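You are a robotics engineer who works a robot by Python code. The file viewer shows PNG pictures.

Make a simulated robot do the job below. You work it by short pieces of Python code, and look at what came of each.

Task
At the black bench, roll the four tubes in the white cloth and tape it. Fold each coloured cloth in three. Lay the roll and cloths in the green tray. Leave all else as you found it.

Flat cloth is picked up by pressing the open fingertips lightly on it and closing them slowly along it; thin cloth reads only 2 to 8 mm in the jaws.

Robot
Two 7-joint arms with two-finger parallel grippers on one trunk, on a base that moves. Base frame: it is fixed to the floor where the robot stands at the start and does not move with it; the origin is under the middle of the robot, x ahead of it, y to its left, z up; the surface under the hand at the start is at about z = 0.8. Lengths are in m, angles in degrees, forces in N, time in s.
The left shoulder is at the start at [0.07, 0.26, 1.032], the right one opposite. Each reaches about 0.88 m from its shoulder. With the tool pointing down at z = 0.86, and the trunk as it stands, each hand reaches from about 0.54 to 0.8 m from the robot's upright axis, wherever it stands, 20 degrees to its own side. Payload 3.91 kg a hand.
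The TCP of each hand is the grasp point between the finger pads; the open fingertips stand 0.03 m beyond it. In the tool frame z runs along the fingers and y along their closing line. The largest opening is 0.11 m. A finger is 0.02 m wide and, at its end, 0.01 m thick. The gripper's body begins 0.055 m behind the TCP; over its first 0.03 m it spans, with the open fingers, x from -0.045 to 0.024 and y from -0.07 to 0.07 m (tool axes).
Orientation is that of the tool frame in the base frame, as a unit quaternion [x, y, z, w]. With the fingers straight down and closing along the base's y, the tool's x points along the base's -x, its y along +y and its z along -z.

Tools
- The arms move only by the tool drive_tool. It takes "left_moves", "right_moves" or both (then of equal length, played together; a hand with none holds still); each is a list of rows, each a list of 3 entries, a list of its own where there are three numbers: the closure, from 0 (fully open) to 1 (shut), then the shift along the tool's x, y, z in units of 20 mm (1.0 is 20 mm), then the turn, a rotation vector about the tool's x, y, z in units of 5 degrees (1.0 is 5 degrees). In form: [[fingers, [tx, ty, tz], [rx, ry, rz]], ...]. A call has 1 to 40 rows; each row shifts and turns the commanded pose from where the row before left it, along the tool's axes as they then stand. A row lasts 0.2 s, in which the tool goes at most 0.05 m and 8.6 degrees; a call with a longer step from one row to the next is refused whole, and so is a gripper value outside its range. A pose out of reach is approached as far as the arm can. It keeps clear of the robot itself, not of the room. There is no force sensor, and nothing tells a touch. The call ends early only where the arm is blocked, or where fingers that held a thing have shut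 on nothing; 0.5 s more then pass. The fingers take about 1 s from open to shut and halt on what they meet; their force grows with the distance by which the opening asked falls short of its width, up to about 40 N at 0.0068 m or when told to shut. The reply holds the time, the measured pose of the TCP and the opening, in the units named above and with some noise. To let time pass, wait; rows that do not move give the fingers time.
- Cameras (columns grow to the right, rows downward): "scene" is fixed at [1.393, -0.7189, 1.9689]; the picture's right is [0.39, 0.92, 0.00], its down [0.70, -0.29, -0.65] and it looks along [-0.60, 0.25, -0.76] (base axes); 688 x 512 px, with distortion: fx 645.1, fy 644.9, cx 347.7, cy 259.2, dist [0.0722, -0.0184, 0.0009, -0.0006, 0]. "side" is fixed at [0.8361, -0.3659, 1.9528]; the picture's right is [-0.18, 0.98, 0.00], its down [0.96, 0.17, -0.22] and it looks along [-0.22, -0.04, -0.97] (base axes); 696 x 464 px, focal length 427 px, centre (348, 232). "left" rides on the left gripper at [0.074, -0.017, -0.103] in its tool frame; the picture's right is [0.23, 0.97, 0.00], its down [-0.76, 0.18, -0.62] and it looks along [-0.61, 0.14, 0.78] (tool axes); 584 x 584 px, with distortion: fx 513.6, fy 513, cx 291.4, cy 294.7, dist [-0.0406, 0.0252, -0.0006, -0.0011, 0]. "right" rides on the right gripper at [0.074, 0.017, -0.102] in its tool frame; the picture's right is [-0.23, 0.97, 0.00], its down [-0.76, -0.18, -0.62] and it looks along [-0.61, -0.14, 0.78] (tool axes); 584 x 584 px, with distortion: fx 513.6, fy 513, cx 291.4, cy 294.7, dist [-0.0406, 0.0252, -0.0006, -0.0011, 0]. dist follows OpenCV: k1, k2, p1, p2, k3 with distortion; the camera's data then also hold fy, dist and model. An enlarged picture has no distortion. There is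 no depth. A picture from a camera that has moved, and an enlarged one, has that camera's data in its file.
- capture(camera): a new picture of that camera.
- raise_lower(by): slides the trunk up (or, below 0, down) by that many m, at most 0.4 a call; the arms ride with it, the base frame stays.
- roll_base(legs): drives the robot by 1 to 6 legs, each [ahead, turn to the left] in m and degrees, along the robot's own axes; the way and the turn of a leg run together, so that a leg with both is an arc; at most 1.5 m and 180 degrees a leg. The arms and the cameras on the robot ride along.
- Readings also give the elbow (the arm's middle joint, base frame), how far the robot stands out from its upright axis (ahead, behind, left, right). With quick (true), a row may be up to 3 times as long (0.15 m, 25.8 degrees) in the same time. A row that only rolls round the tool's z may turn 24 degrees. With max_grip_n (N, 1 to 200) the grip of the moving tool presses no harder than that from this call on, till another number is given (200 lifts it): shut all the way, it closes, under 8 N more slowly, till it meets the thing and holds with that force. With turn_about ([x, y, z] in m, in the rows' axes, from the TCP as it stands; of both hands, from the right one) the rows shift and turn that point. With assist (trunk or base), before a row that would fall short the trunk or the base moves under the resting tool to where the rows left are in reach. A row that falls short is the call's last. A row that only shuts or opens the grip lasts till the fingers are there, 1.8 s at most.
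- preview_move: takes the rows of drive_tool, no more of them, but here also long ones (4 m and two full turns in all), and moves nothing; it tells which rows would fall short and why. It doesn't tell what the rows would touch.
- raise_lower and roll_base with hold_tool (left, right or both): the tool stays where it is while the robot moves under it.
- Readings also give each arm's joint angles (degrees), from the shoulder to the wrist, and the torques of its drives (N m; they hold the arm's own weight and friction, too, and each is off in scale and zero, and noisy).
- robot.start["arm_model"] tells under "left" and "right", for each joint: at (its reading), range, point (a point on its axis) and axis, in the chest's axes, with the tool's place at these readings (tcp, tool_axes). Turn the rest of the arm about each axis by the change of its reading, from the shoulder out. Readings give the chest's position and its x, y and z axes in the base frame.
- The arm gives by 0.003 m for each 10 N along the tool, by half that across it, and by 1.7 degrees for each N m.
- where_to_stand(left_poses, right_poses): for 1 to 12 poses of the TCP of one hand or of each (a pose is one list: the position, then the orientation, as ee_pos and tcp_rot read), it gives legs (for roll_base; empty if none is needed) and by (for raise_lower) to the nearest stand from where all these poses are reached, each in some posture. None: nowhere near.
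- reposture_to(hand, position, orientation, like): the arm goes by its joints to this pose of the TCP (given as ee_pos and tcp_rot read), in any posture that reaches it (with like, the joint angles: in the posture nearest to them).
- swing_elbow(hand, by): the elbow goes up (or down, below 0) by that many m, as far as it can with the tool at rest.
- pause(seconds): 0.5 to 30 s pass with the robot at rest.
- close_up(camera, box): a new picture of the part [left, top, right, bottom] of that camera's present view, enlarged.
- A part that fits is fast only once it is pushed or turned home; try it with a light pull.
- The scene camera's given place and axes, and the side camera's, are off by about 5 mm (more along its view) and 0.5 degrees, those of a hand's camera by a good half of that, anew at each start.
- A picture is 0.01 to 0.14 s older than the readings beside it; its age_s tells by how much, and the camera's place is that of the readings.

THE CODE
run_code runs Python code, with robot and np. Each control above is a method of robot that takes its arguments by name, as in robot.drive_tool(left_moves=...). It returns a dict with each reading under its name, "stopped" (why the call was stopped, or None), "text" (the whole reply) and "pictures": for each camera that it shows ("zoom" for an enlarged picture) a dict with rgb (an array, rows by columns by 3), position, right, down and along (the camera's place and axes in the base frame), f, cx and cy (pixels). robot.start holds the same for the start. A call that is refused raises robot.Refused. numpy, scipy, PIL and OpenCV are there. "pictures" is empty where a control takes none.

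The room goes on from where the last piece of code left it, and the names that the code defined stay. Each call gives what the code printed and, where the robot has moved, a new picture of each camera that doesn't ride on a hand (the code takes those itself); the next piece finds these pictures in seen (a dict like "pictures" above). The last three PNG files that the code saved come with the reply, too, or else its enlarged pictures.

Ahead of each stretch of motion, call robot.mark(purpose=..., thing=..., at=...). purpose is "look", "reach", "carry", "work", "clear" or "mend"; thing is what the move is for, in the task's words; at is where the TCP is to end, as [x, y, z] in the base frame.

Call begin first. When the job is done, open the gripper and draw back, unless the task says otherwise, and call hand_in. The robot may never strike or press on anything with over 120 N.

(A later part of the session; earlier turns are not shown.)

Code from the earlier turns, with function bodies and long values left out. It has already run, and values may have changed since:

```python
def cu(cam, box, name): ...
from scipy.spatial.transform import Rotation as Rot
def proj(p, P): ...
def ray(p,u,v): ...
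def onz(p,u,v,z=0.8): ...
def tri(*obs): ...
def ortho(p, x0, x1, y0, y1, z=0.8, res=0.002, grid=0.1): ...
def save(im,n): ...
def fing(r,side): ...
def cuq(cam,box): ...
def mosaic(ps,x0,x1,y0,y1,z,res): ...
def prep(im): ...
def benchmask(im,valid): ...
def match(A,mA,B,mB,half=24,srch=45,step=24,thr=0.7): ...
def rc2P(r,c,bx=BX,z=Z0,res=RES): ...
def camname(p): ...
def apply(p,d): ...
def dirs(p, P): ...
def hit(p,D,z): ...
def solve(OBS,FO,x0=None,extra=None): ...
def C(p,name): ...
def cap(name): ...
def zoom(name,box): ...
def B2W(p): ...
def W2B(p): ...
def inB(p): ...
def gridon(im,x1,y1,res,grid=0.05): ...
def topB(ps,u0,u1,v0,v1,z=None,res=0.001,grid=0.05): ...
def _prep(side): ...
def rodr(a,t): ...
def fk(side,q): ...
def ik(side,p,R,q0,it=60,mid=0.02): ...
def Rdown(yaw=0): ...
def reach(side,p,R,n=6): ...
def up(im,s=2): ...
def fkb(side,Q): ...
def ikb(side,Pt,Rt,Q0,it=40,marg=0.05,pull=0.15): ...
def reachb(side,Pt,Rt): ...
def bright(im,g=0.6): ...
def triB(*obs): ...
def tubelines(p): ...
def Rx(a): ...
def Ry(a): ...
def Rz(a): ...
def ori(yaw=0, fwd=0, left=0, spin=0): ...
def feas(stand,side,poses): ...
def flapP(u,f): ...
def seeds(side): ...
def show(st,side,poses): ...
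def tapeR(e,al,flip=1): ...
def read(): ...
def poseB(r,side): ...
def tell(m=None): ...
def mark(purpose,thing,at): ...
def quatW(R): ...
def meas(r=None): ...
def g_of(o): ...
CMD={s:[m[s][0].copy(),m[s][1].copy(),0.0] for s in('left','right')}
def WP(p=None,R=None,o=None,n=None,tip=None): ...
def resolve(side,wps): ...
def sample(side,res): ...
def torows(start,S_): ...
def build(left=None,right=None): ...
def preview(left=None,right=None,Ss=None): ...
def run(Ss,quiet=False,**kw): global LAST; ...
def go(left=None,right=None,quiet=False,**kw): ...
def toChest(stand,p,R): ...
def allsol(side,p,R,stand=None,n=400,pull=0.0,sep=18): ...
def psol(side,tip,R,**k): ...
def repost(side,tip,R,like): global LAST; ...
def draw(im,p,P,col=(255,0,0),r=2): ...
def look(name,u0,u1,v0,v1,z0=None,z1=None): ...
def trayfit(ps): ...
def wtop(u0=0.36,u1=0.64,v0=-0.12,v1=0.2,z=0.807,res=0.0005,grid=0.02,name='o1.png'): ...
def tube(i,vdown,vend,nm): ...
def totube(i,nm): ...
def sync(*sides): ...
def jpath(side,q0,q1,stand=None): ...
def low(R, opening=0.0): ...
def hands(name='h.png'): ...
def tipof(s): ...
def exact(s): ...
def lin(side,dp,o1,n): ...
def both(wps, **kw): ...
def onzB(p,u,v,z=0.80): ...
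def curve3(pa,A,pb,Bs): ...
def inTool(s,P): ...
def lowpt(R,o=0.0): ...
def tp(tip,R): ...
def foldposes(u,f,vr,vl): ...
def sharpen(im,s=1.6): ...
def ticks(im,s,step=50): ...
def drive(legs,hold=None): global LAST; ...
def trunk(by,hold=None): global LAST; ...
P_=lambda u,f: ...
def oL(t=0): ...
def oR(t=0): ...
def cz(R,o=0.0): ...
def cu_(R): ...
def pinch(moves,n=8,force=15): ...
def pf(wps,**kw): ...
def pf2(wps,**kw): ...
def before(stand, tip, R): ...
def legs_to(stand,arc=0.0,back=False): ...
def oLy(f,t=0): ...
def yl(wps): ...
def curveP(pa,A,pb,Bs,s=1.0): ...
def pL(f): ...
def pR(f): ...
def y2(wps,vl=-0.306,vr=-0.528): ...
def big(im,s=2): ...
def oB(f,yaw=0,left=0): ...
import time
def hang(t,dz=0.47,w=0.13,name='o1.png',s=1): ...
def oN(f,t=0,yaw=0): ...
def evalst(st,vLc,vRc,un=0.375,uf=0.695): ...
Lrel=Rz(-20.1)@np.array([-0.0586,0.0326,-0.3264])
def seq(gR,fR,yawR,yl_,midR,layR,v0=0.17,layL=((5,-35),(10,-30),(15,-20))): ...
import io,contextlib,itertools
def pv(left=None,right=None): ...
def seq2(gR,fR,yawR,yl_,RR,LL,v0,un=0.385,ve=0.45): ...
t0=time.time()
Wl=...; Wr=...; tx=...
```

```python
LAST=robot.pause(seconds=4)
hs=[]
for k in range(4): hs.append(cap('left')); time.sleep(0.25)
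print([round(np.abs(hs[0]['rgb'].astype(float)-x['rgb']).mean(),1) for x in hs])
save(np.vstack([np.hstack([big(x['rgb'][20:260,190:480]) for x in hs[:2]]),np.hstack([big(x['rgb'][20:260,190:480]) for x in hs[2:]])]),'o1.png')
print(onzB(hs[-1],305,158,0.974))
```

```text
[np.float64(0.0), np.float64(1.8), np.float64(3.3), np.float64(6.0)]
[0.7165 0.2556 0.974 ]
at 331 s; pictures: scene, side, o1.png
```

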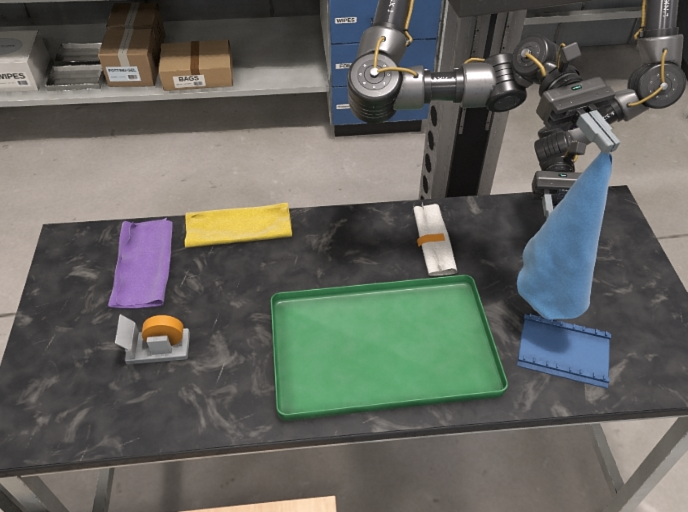

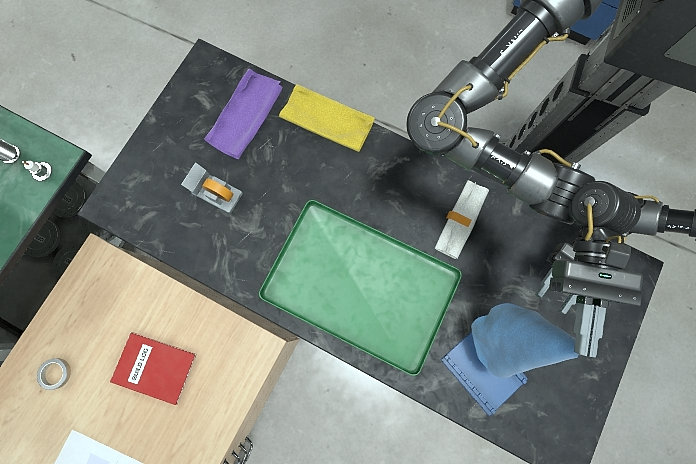

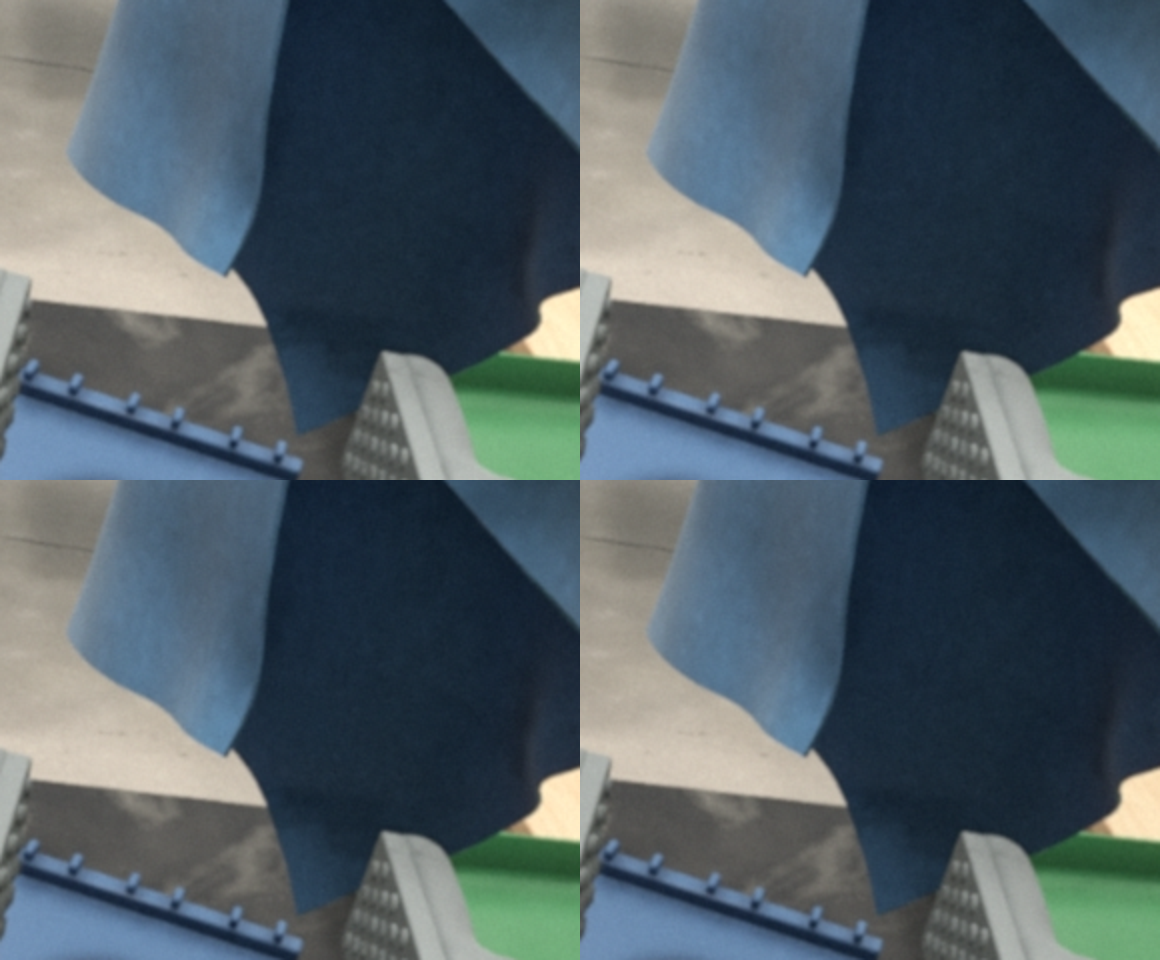

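```python
Lp=onzB(hs[-1],303,158,0.974); print(Lp)
tgt=np.array([0.744,0.259,0.983])
Wl=[WP(tip=tgt,R=ori(-8,86,0,-180),n=5)]
tx=pv(Wl); print(tx)
if 'every row' in tx:
    mark('reach','blue cloth',tgt-[0.03,0,0])
    go(Wl)
    h=cap('left'); save(big(h['rgb'][:400]),'o1.png')
```

```text
[0.7163 0.2565 0.974 ]
every row is in reach
left tip [0.7437 0.2594 0.9832] err mm [-0.2  0.5  0.3] deg 0.3 open 0.0494 q [  37.   -4. -100.   52.   59.  -28. -130.] tq [19.4 -8.1  0.5  4.9  1.1  0.7 -0.3]
at 333 s; pictures: scene, side, o1.png
```

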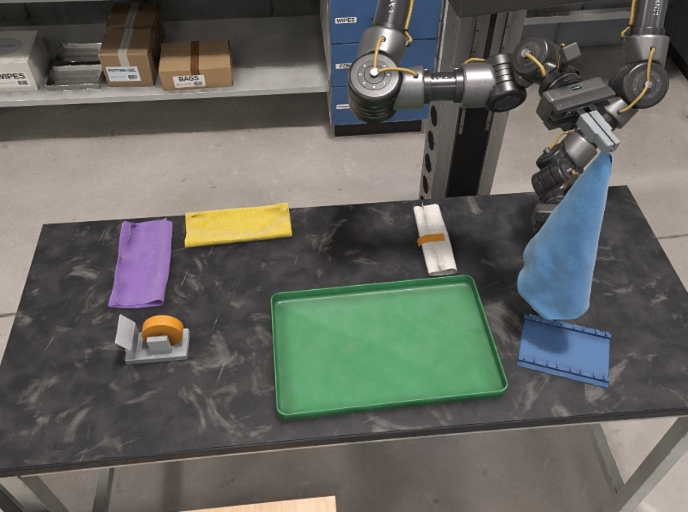

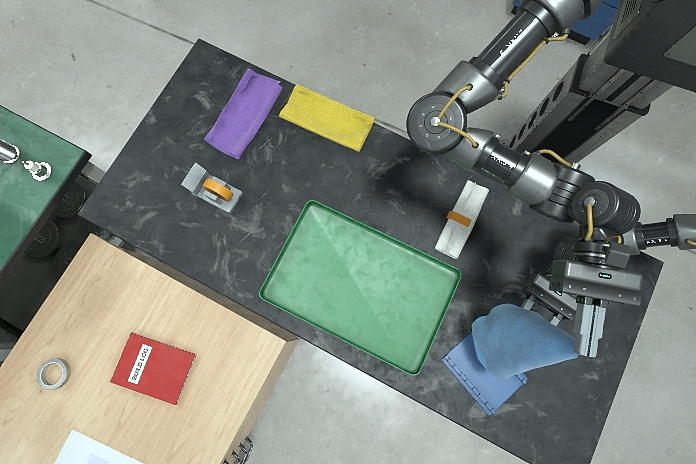

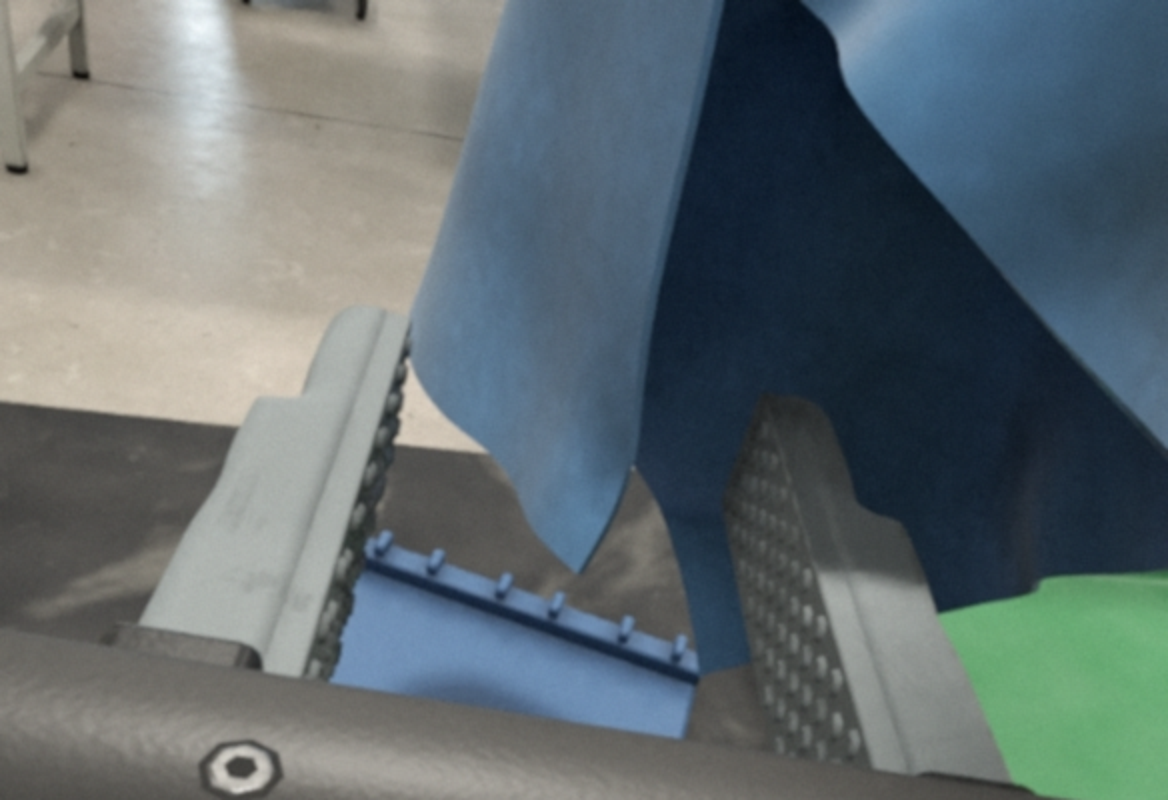

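```python
X,e=triB((hs[-1],303,158),(h,290,286.5)); print(X,e)
p,R,o=meas()['left']; loc=R.T@(X-(p+0.03*R[:,2])); print('corner in tool frame from tip',loc)
if loc[2]<-0.018 and abs(loc[0])<0.016:
    print(pinch({'left':[0,0,0]},n=5,force=15))
    h=cap('left'); save(big(h['rgb'][:400]),'o1.png')
```

```text
[0.7231 0.2554 0.9703] [0.001, 0.001]
corner in tool frame from tip [-0.0143  0.007  -0.0188]
left tip [0.7438 0.26   0.9826] err mm [-0.1  1.1 -0.3] deg 0.4 open 0.0019 q [  37.   -4. -100.   52.   58.  -28. -130.] tq [19.6 -8.1  0.5  5.1  1.1  0.7 -0.3]
{'left': 0.0019}
at 337 s; pictures: scene, side, o1.png
```

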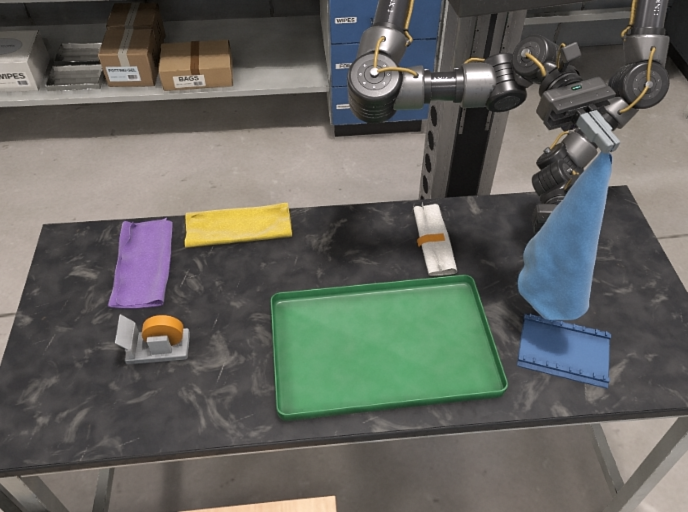

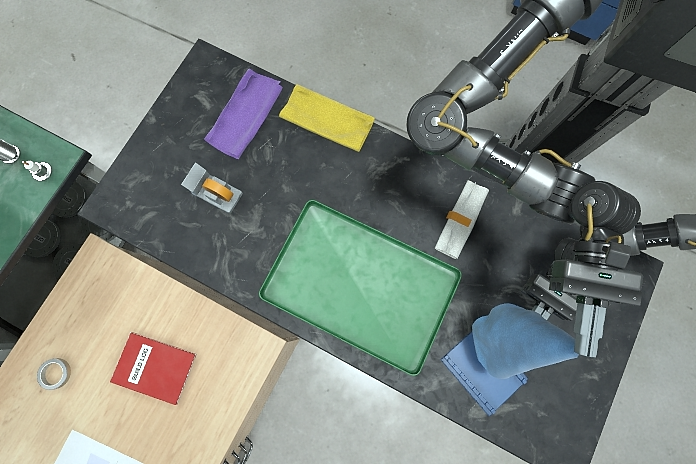

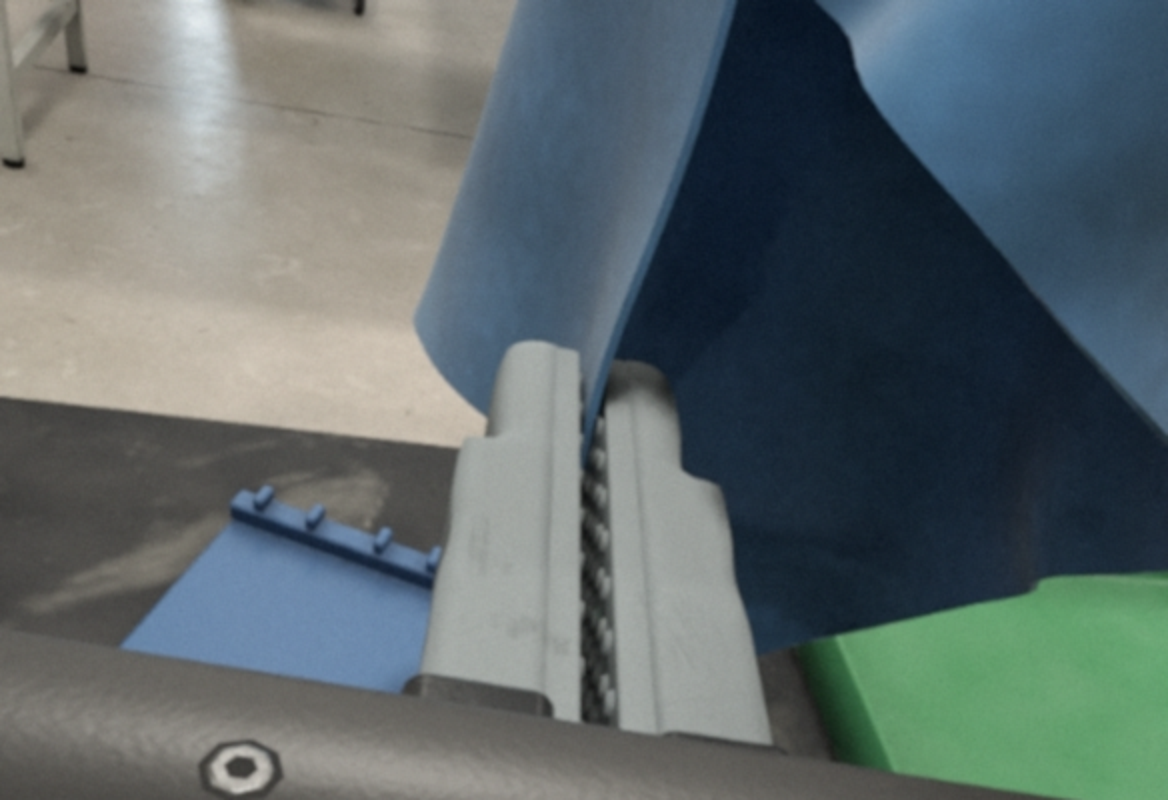

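```python
def exitR(p,R): return p+0.025*R[:,2]-0.01*R[:,0]
def exitL(p,R): return p+0.022*R[:,2]+0.01*R[:,0]
L0=np.linalg.norm(exitR(*CMD['right'][:2])-exitL(*CMD['left'][:2])); print('free edge',L0)
def edge_len(Wl,Wr):
    Ss=build(Wl,Wr); return np.array([np.linalg.norm(exitR(*r_[:2])-exitL(*l_[:2])) for l_,r_ in zip(Ss['left'],Ss['right'])])
RR=ori(28,52,0,180)
Wl=[WP(tip=(0.565,0.275,1.07),R=ori(-18,52,-15,-180),n=10),WP(tip=(0.388,0.185,1.075),R=oN(8,-35),n=12)]
Wr=[WP(tip=(0.785,0.215,1.265),R=ori(22,72,0,180),n=10),WP(tip=(0.698,0.185,1.075),R=RR,n=12)]
print(edge_len(Wl,Wr).round(3))
tx=pv(Wl+[WP(tip=(0.38,0.32,0.94),R=oN(10,-35),n=6),WP(tip=(0.375,0.45,0.82),R=oN(15,-20),n=6)],Wr+[WP(tip=(0.69,0.32,0.94),R=RR,n=6),WP(tip=(0.685,0.45,0.82),R=ori(20,42,10,180),n=6)]); print(tx)
```

```text
free edge 0.3012617144277188
[0.299 0.293 0.285 0.276 0.269 0.265 0.265 0.268 0.275 0.282 0.288 0.291
 0.291 0.289 0.288 0.287 0.287 0.288 0.289 0.291 0.292 0.293]
left hand would fall short: row 12, 25, 26, 27, 28, 29, 30, 31 (row 12: the arm would meet the robot's body; short by 0.008 m and 2.0 degrees; another posture of the arm reaches the last pose; with assist the robot looks for a place from which the rows are in reach)
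at 337 s; pictures: scene, side
```

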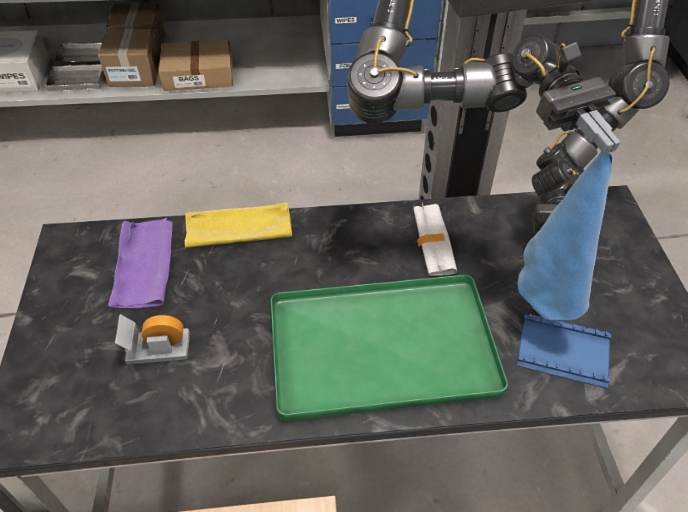

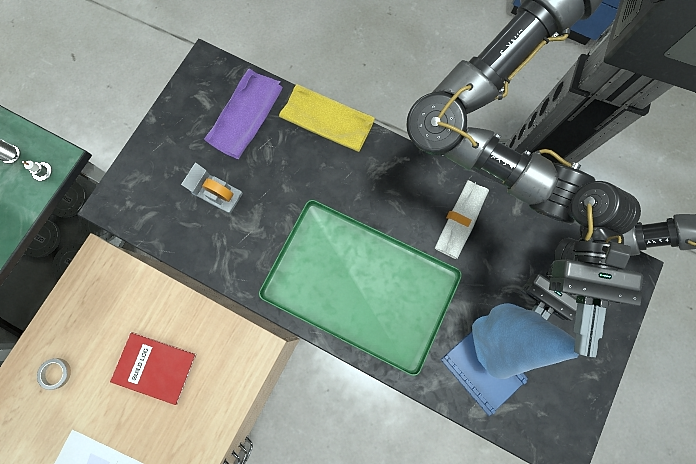

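```python
for midL,midp in ((ori(-25,48,-18,-180),(0.56,0.28,1.06)),(ori(-30,50,-25,-180),(0.56,0.27,1.06)),(ori(-35,60,-15,-180),(0.56,0.27,1.06))):
  for LL,L2,L3 in (((5,-40),(10,-40),(15,-25)),((10,-52),(10,-45),(15,-30))):
    Wl=[WP(tip=midp,R=midL,n=11),WP(tip=(0.388,0.185,1.075),R=oN(*LL),n=11)]
    Wr=[WP(tip=(0.785,0.215,1.255),R=ori(22,72,0,180),n=11),WP(tip=(0.70,0.185,1.075),R=RR,n=11)]
    tx=pv(Wl+[WP(tip=(0.38,0.32,0.94),R=oN(*L2),n=6),WP(tip=(0.375,0.45,0.82),R=oN(*L3),n=6)],Wr+[WP(tip=(0.69,0.32,0.94),R=RR,n=6),WP(tip=(0.685,0.45,0.82),R=ori(20,42,10,180),n=6)])
    print(midp,LL,edge_len(Wl,Wr).max().round(3),tx[:140])
```

```text
(0.56, 0.28, 1.06) (5, -40) 0.3 every row is in reach
(0.56, 0.28, 1.06) (10, -52) 0.3 every row is in reach
(0.56, 0.27, 1.06) (5, -40) 0.3 every row is in reach
(0.56, 0.27, 1.06) (10, -52) 0.3 every row is in reach
(0.56, 0.27, 1.06) (5, -40) 0.3 every row is in reach
(0.56, 0.27, 1.06) (10, -52) 0.3 every row is in reach
at 337 s; pictures: scene, side
```

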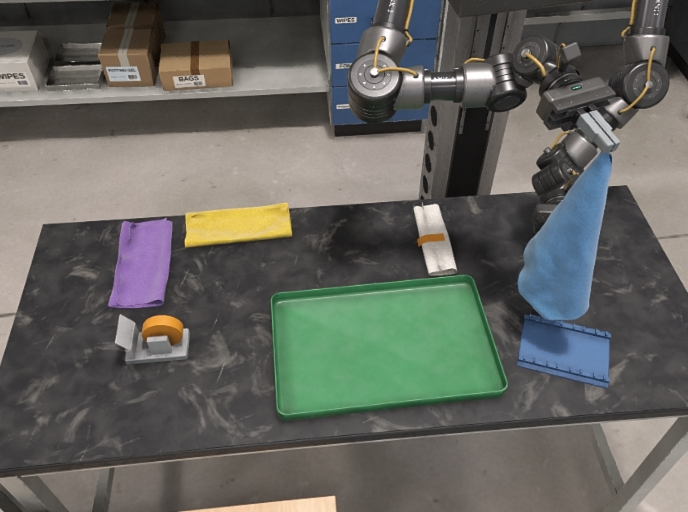

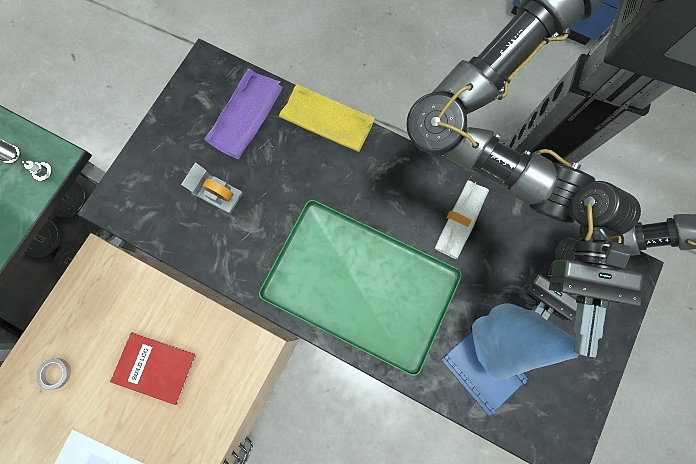

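```python
Wl=[WP(tip=(0.56,0.275,1.06),R=ori(-27,48,-20,-180),n=11),WP(tip=(0.386,0.185,1.075),R=oN(5,-42),n=11)]
Wr=[WP(tip=(0.785,0.215,1.255),R=ori(22,72,0,180),n=11),WP(tip=(0.699,0.185,1.075),R=RR,n=11)]
print(edge_len(Wl,Wr).round(3))
tx=pv(Wl,Wr); print(tx)
if 'every row' in tx:
    mark('carry','blue cloth',(0.386,0.205,1.097))
    go(Wl,Wr); time.sleep(3)
    a=look('scene',0.33,0.76,0.10,0.28,0.79,1.10); b=look('side',0.33,0.76,0.10,0.28,0.79,1.10); save(big(a['rgb']),'o1.png'); save(big(b['rgb']),'o2.png'); hands('o3.png')
```

```text
[0.3   0.295 0.289 0.282 0.275 0.271 0.269 0.269 0.273 0.278 0.285 0.29
 0.291 0.29  0.289 0.288 0.288 0.289 0.291 0.293 0.295 0.295]
every row is in reach
left tip [0.3857 0.1854 1.0751] err mm [-0.2  0.5  0.1] deg 0.2 open 0.0019 q [ 61.   9. -91. 131. -58. -42.   3.] tq [19.1 -3.7  2.9  4.8  0.8 -0.  -0.3]
right tip [0.699  0.1858 1.0753] err mm [-0.   0.9  0.3] deg 0.2 open 0.0019 q [ 38.  38. -55. 118. -35. -59. -96.] tq [14.9  6.   7.9  3.8  1.4  0.1 -0. ]
at 342 s; pictures: scene, side, o1.png, o2.png, o3.png
```

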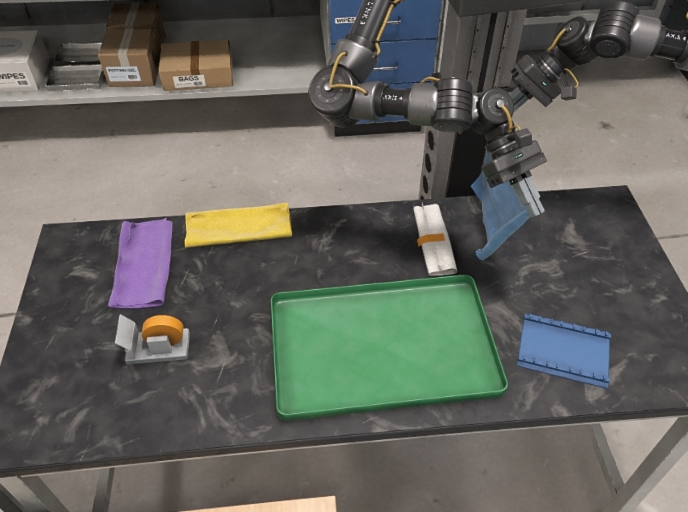

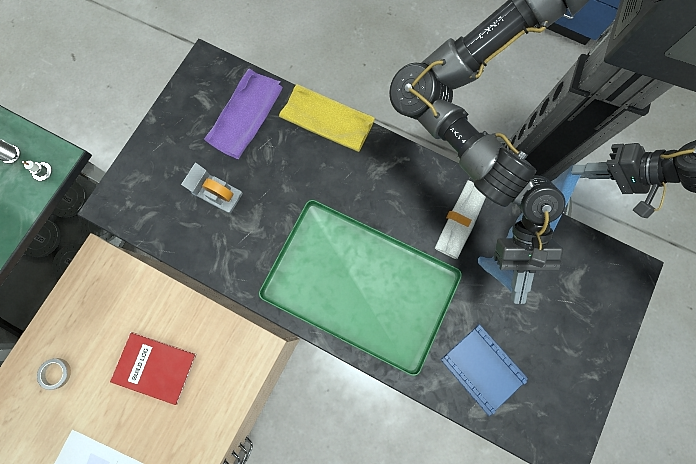

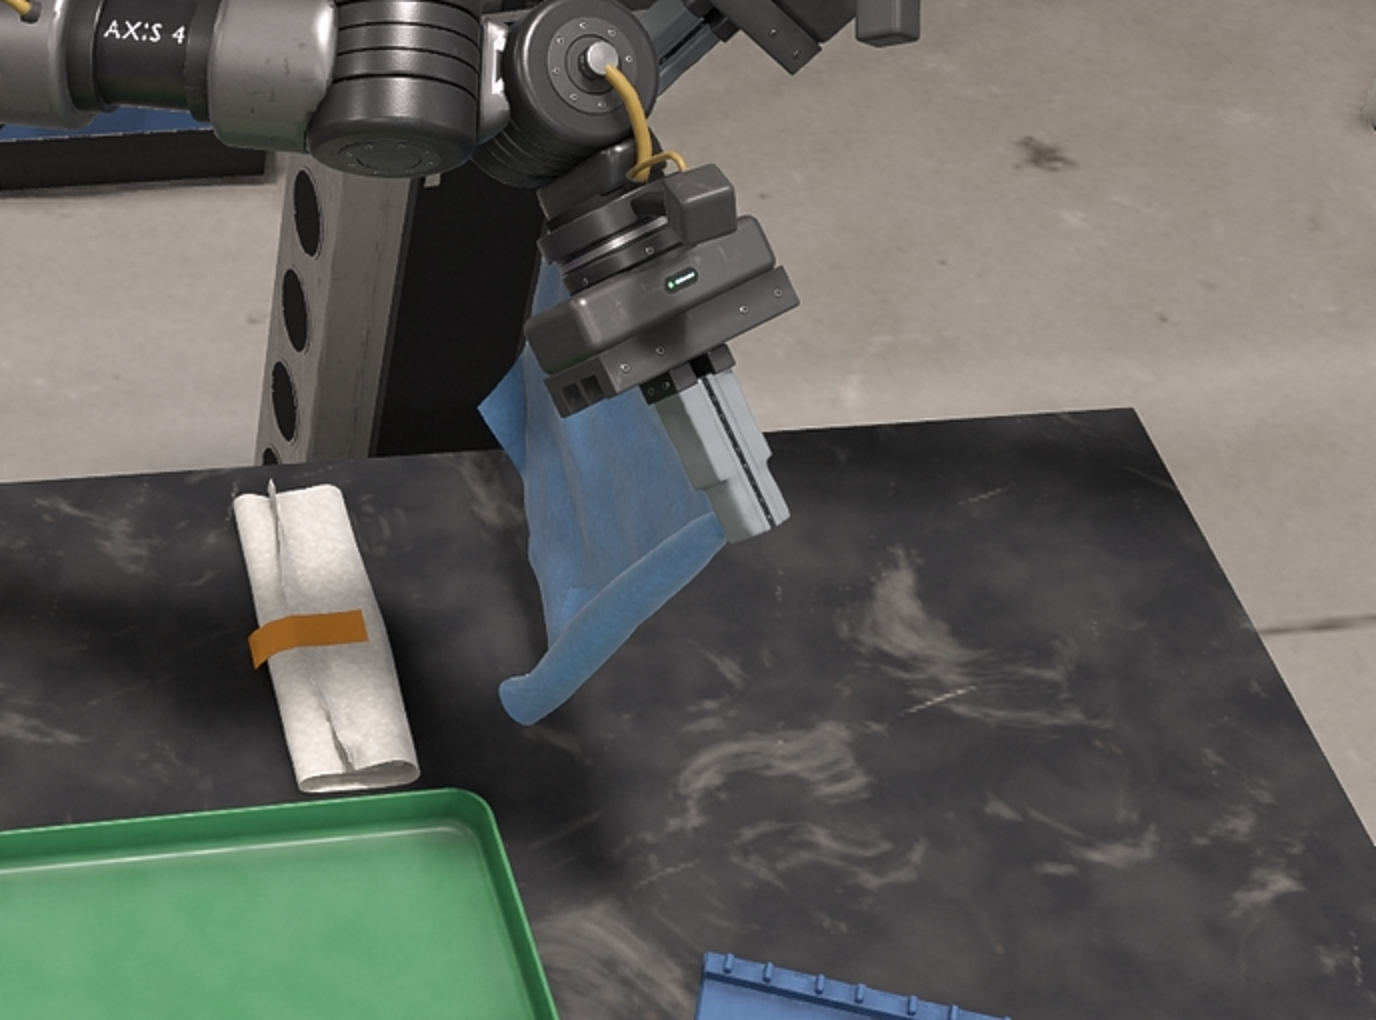

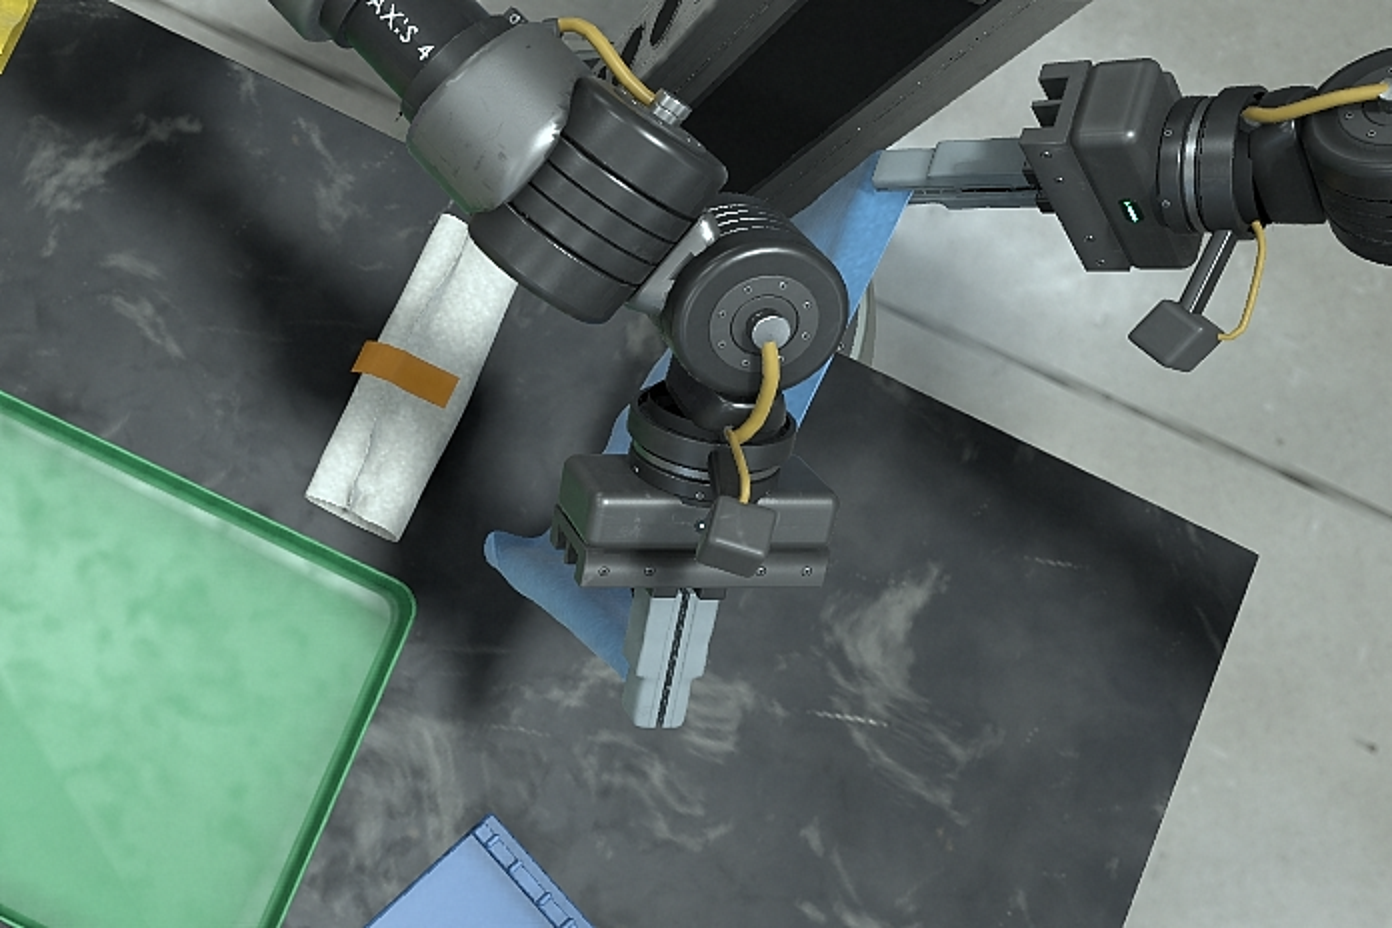

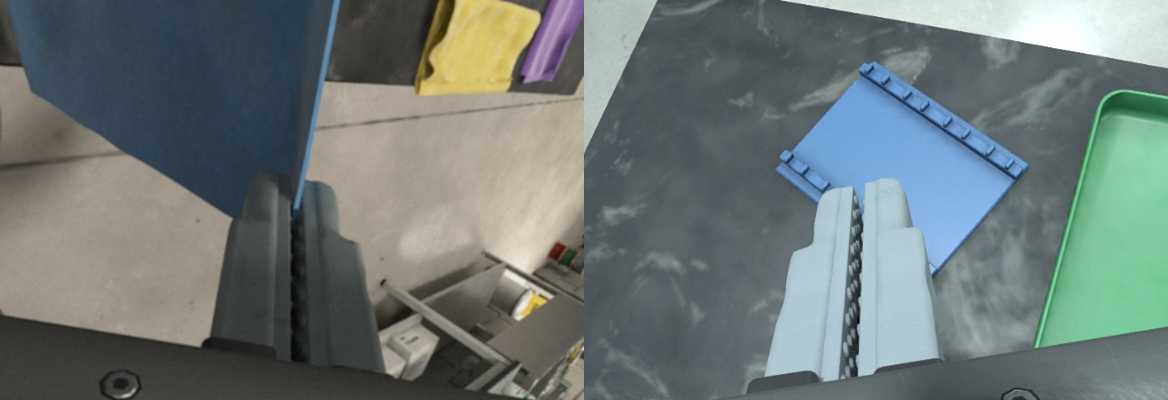

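```python
print(triB((a,505/2,685/2),(b,492/2,533/2)),triB((a,523/2,722/2),(b,490/2,558/2)))
print(onzB(a,478/2,407/2,0.83))
za=zoom('scene',[465,170,545,270]); zb=zoom('side',[470,245,530,305]); save(np.vstack([za['rgb'][:,:688],zb['rgb'][:,:688]]),'o1.png')
for yaw,f in ((50,52),(70,50),(90,50),(70,35),(90,35)):
    R1=ori(yaw,f,0,180); e0=exitR(*CMD['right'][:2]); tip1=e0+[0.005,0,0]+0.005*R1[:,2]+0.01*R1[:,0]
    Wl=[WP(n=8),WP(tip=(0.38,0.32,0.94),R=oN(10,-40),n=6),WP(tip=(0.375,0.45,0.82),R=oN(15,-25),n=6)]
    Wr=[WP(tip=tip1,R=R1,n=8),WP(tip=tip1+[-0.006,0.135,-0.135],n=6),WP(tip=tip1+[-0.01,0.265,-0.255],n=6)]
    print(yaw,f,tip1,pv(Wl,Wr)[:150])
```

```text
(array([0.588 , 0.1267, 0.8526]), [0.0011, 0.0011]) (array([0.5975, 0.137 , 0.8319]), [0.0018, 0.0018])
[0.3466 0.1702 0.83  ]
50 52 [0.7016 0.188  1.075 ] every row is in reach
70 50 [0.6986 0.1899 1.0746] every row is in reach
90 50 [0.6951 0.1905 1.0746] right hand would fall short: row 22, 23, 24 (row 22: the arm is stretched; short by 0.011 m and 0.0 degrees; the last pose is in reach with the trunk 
70 35 [0.6989 0.1907 1.0718] right hand would fall short: row 19 (row 19: the arm is stretched; short by 0.007 m and 0.0 degrees; the last pose is in reach with the trunk moved by
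90 35 [0.6951 0.1913 1.0718] right hand would fall short: row 22, 23, 24 (row 22: the arm is stretched; short by 0.006 m and 0.0 degrees; the last pose is in reach with the trunk
at 342 s; pictures: scene, side, o1.png
```

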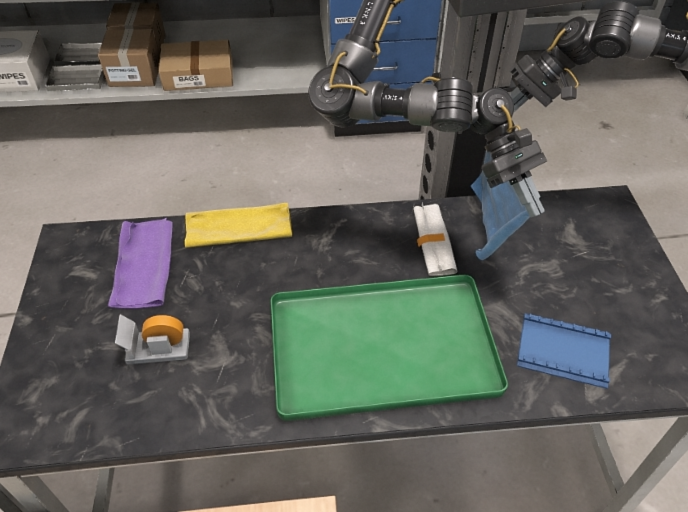

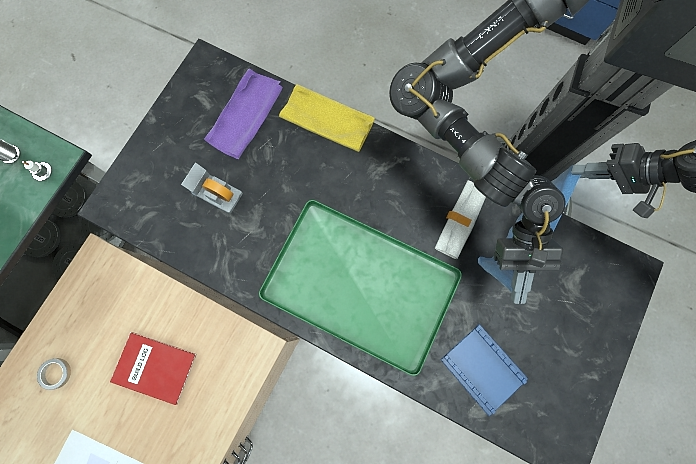

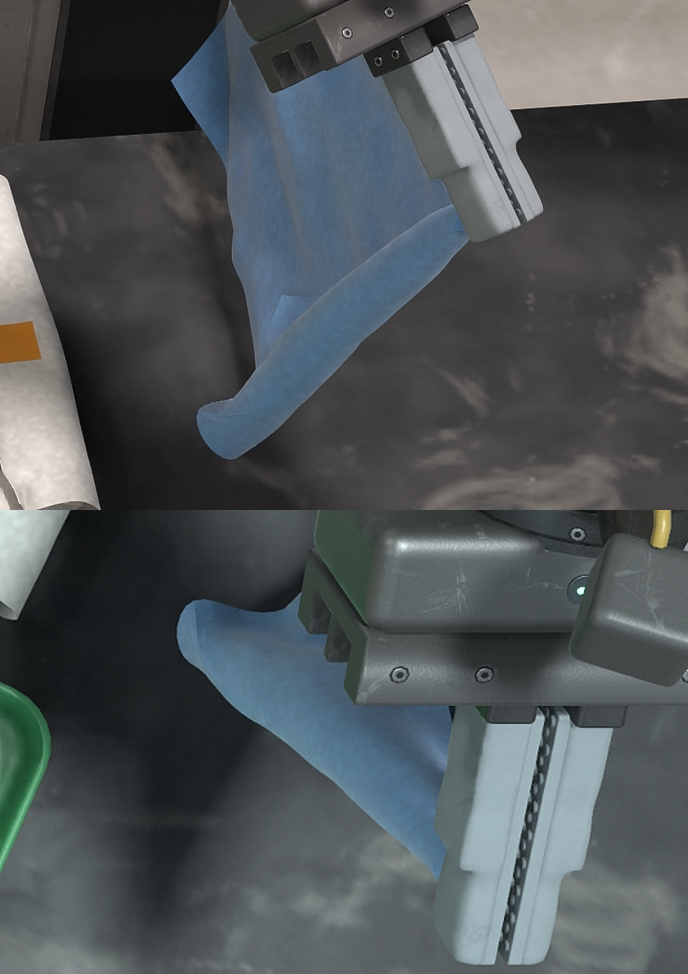

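```python
e0=exitR(*CMD['right'][:2]); print(e0)
def tipfromexit(e,R1): return np.array(e)+0.005*R1[:,2]+0.01*R1[:,0]
for yaw,f in ((85,85),(75,80),(65,75)):
    R1=ori(yaw,f,0,180); tip1=tipfromexit(e0+[0.004,0,0],R1)
    Wr=[WP(tip=tip1,R=R1,n=9)]; Wl=[WP(n=9)]
    tx=pv(Wl+[WP(tip=(0.38,0.32,0.94),R=oN(10,-40),n=6),WP(tip=(0.375,0.45,0.82),R=oN(15,-25),n=6)],Wr+[WP(tip=tip1+[-0.006,0.135,-0.135],R=ori(70,60,0,180),n=6),WP(tip=tip1+[-0.01,0.265,-0.255],R=ori(60,52,0,180),n=6)])
    print(yaw,f,tip1,tx[:150],edge_len(Wl,Wr).max())
    if 'every row' in tx: break
if 'every row' in tx:
    mark('work','blue cloth',tip1-0.03*R1[:,2])
    go(right=Wr); time.sleep(3)
    za=zoom('scene',[455,150,565,285]); zb=zoom('side',[455,215,555,315]); save(np.vstack([za['rgb'][:,:688],zb['rgb'][:,:688]]),'o1.png'); hands('o3.png')
```

```text
[0.6901 0.1803 1.0702]
85 85 [0.6946 0.1861 1.0797] every row is in reach 0.29922657917220286
right tip [0.6943 0.1867 1.0797] err mm [-0.5  0.7  0.1] deg 0.4 open 0.0019 q [  42.   42.  -61.   78.  -26.   41. -140.] tq [17.2  8.4  8.6  3.6  1.5  0.8 -0.2]
at 347 s; pictures: scene, side, o1.png, o3.png
```

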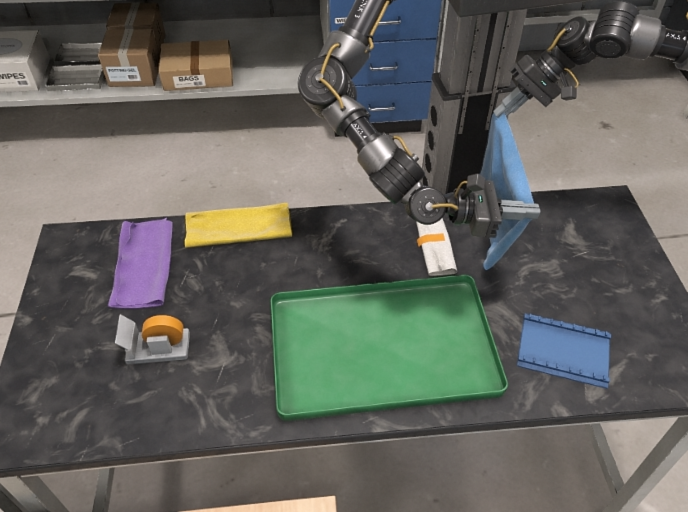

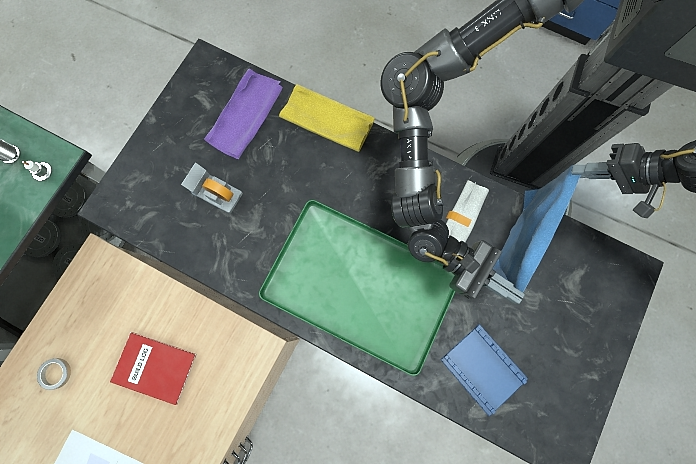

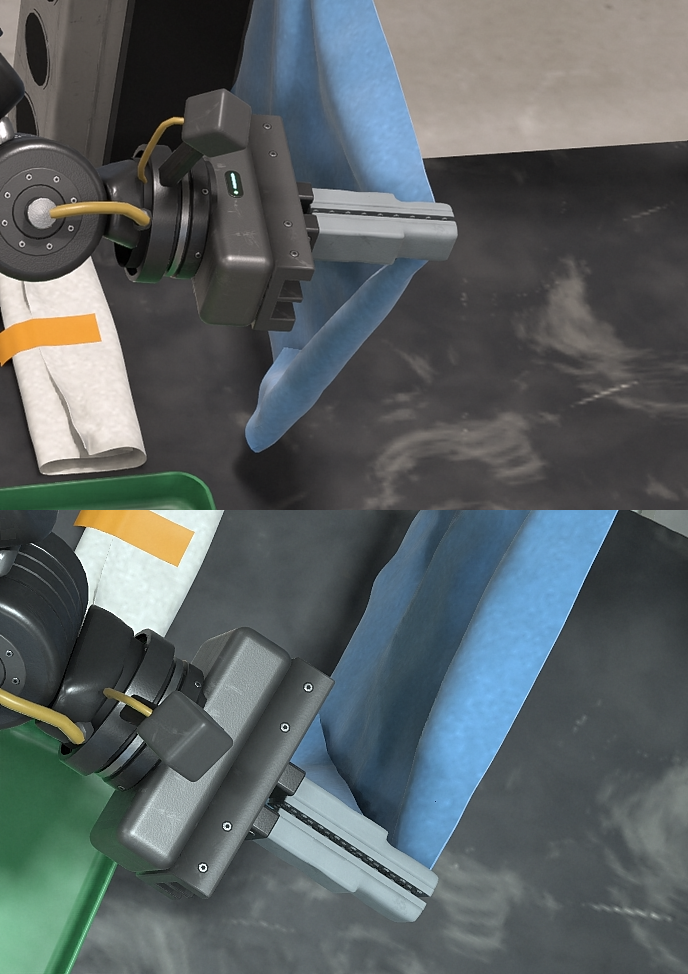

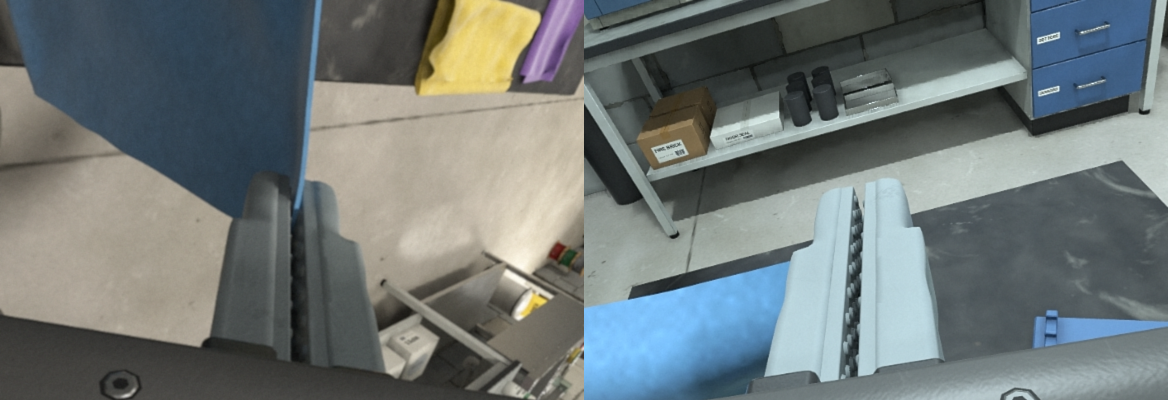

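```python
za=zoom('scene',[475,205,545,275]); zb=zoom('side',[480,240,540,300]); save(sharpen(za['rgb'],2),'o1.png'); save(sharpen(zb['rgb'],2),'o2.png')
zc_=zoom('scene',[465,100,555,215]); save(sharpen(zc_['rgb'],2),'o3.png')
print(seen['scene']['rgb'].shape, cap('left')['rgb'].shape)
```

```text
(512, 688, 3) (584, 584, 3)
at 347 s; pictures: o1.png, o2.png, o3.png
```

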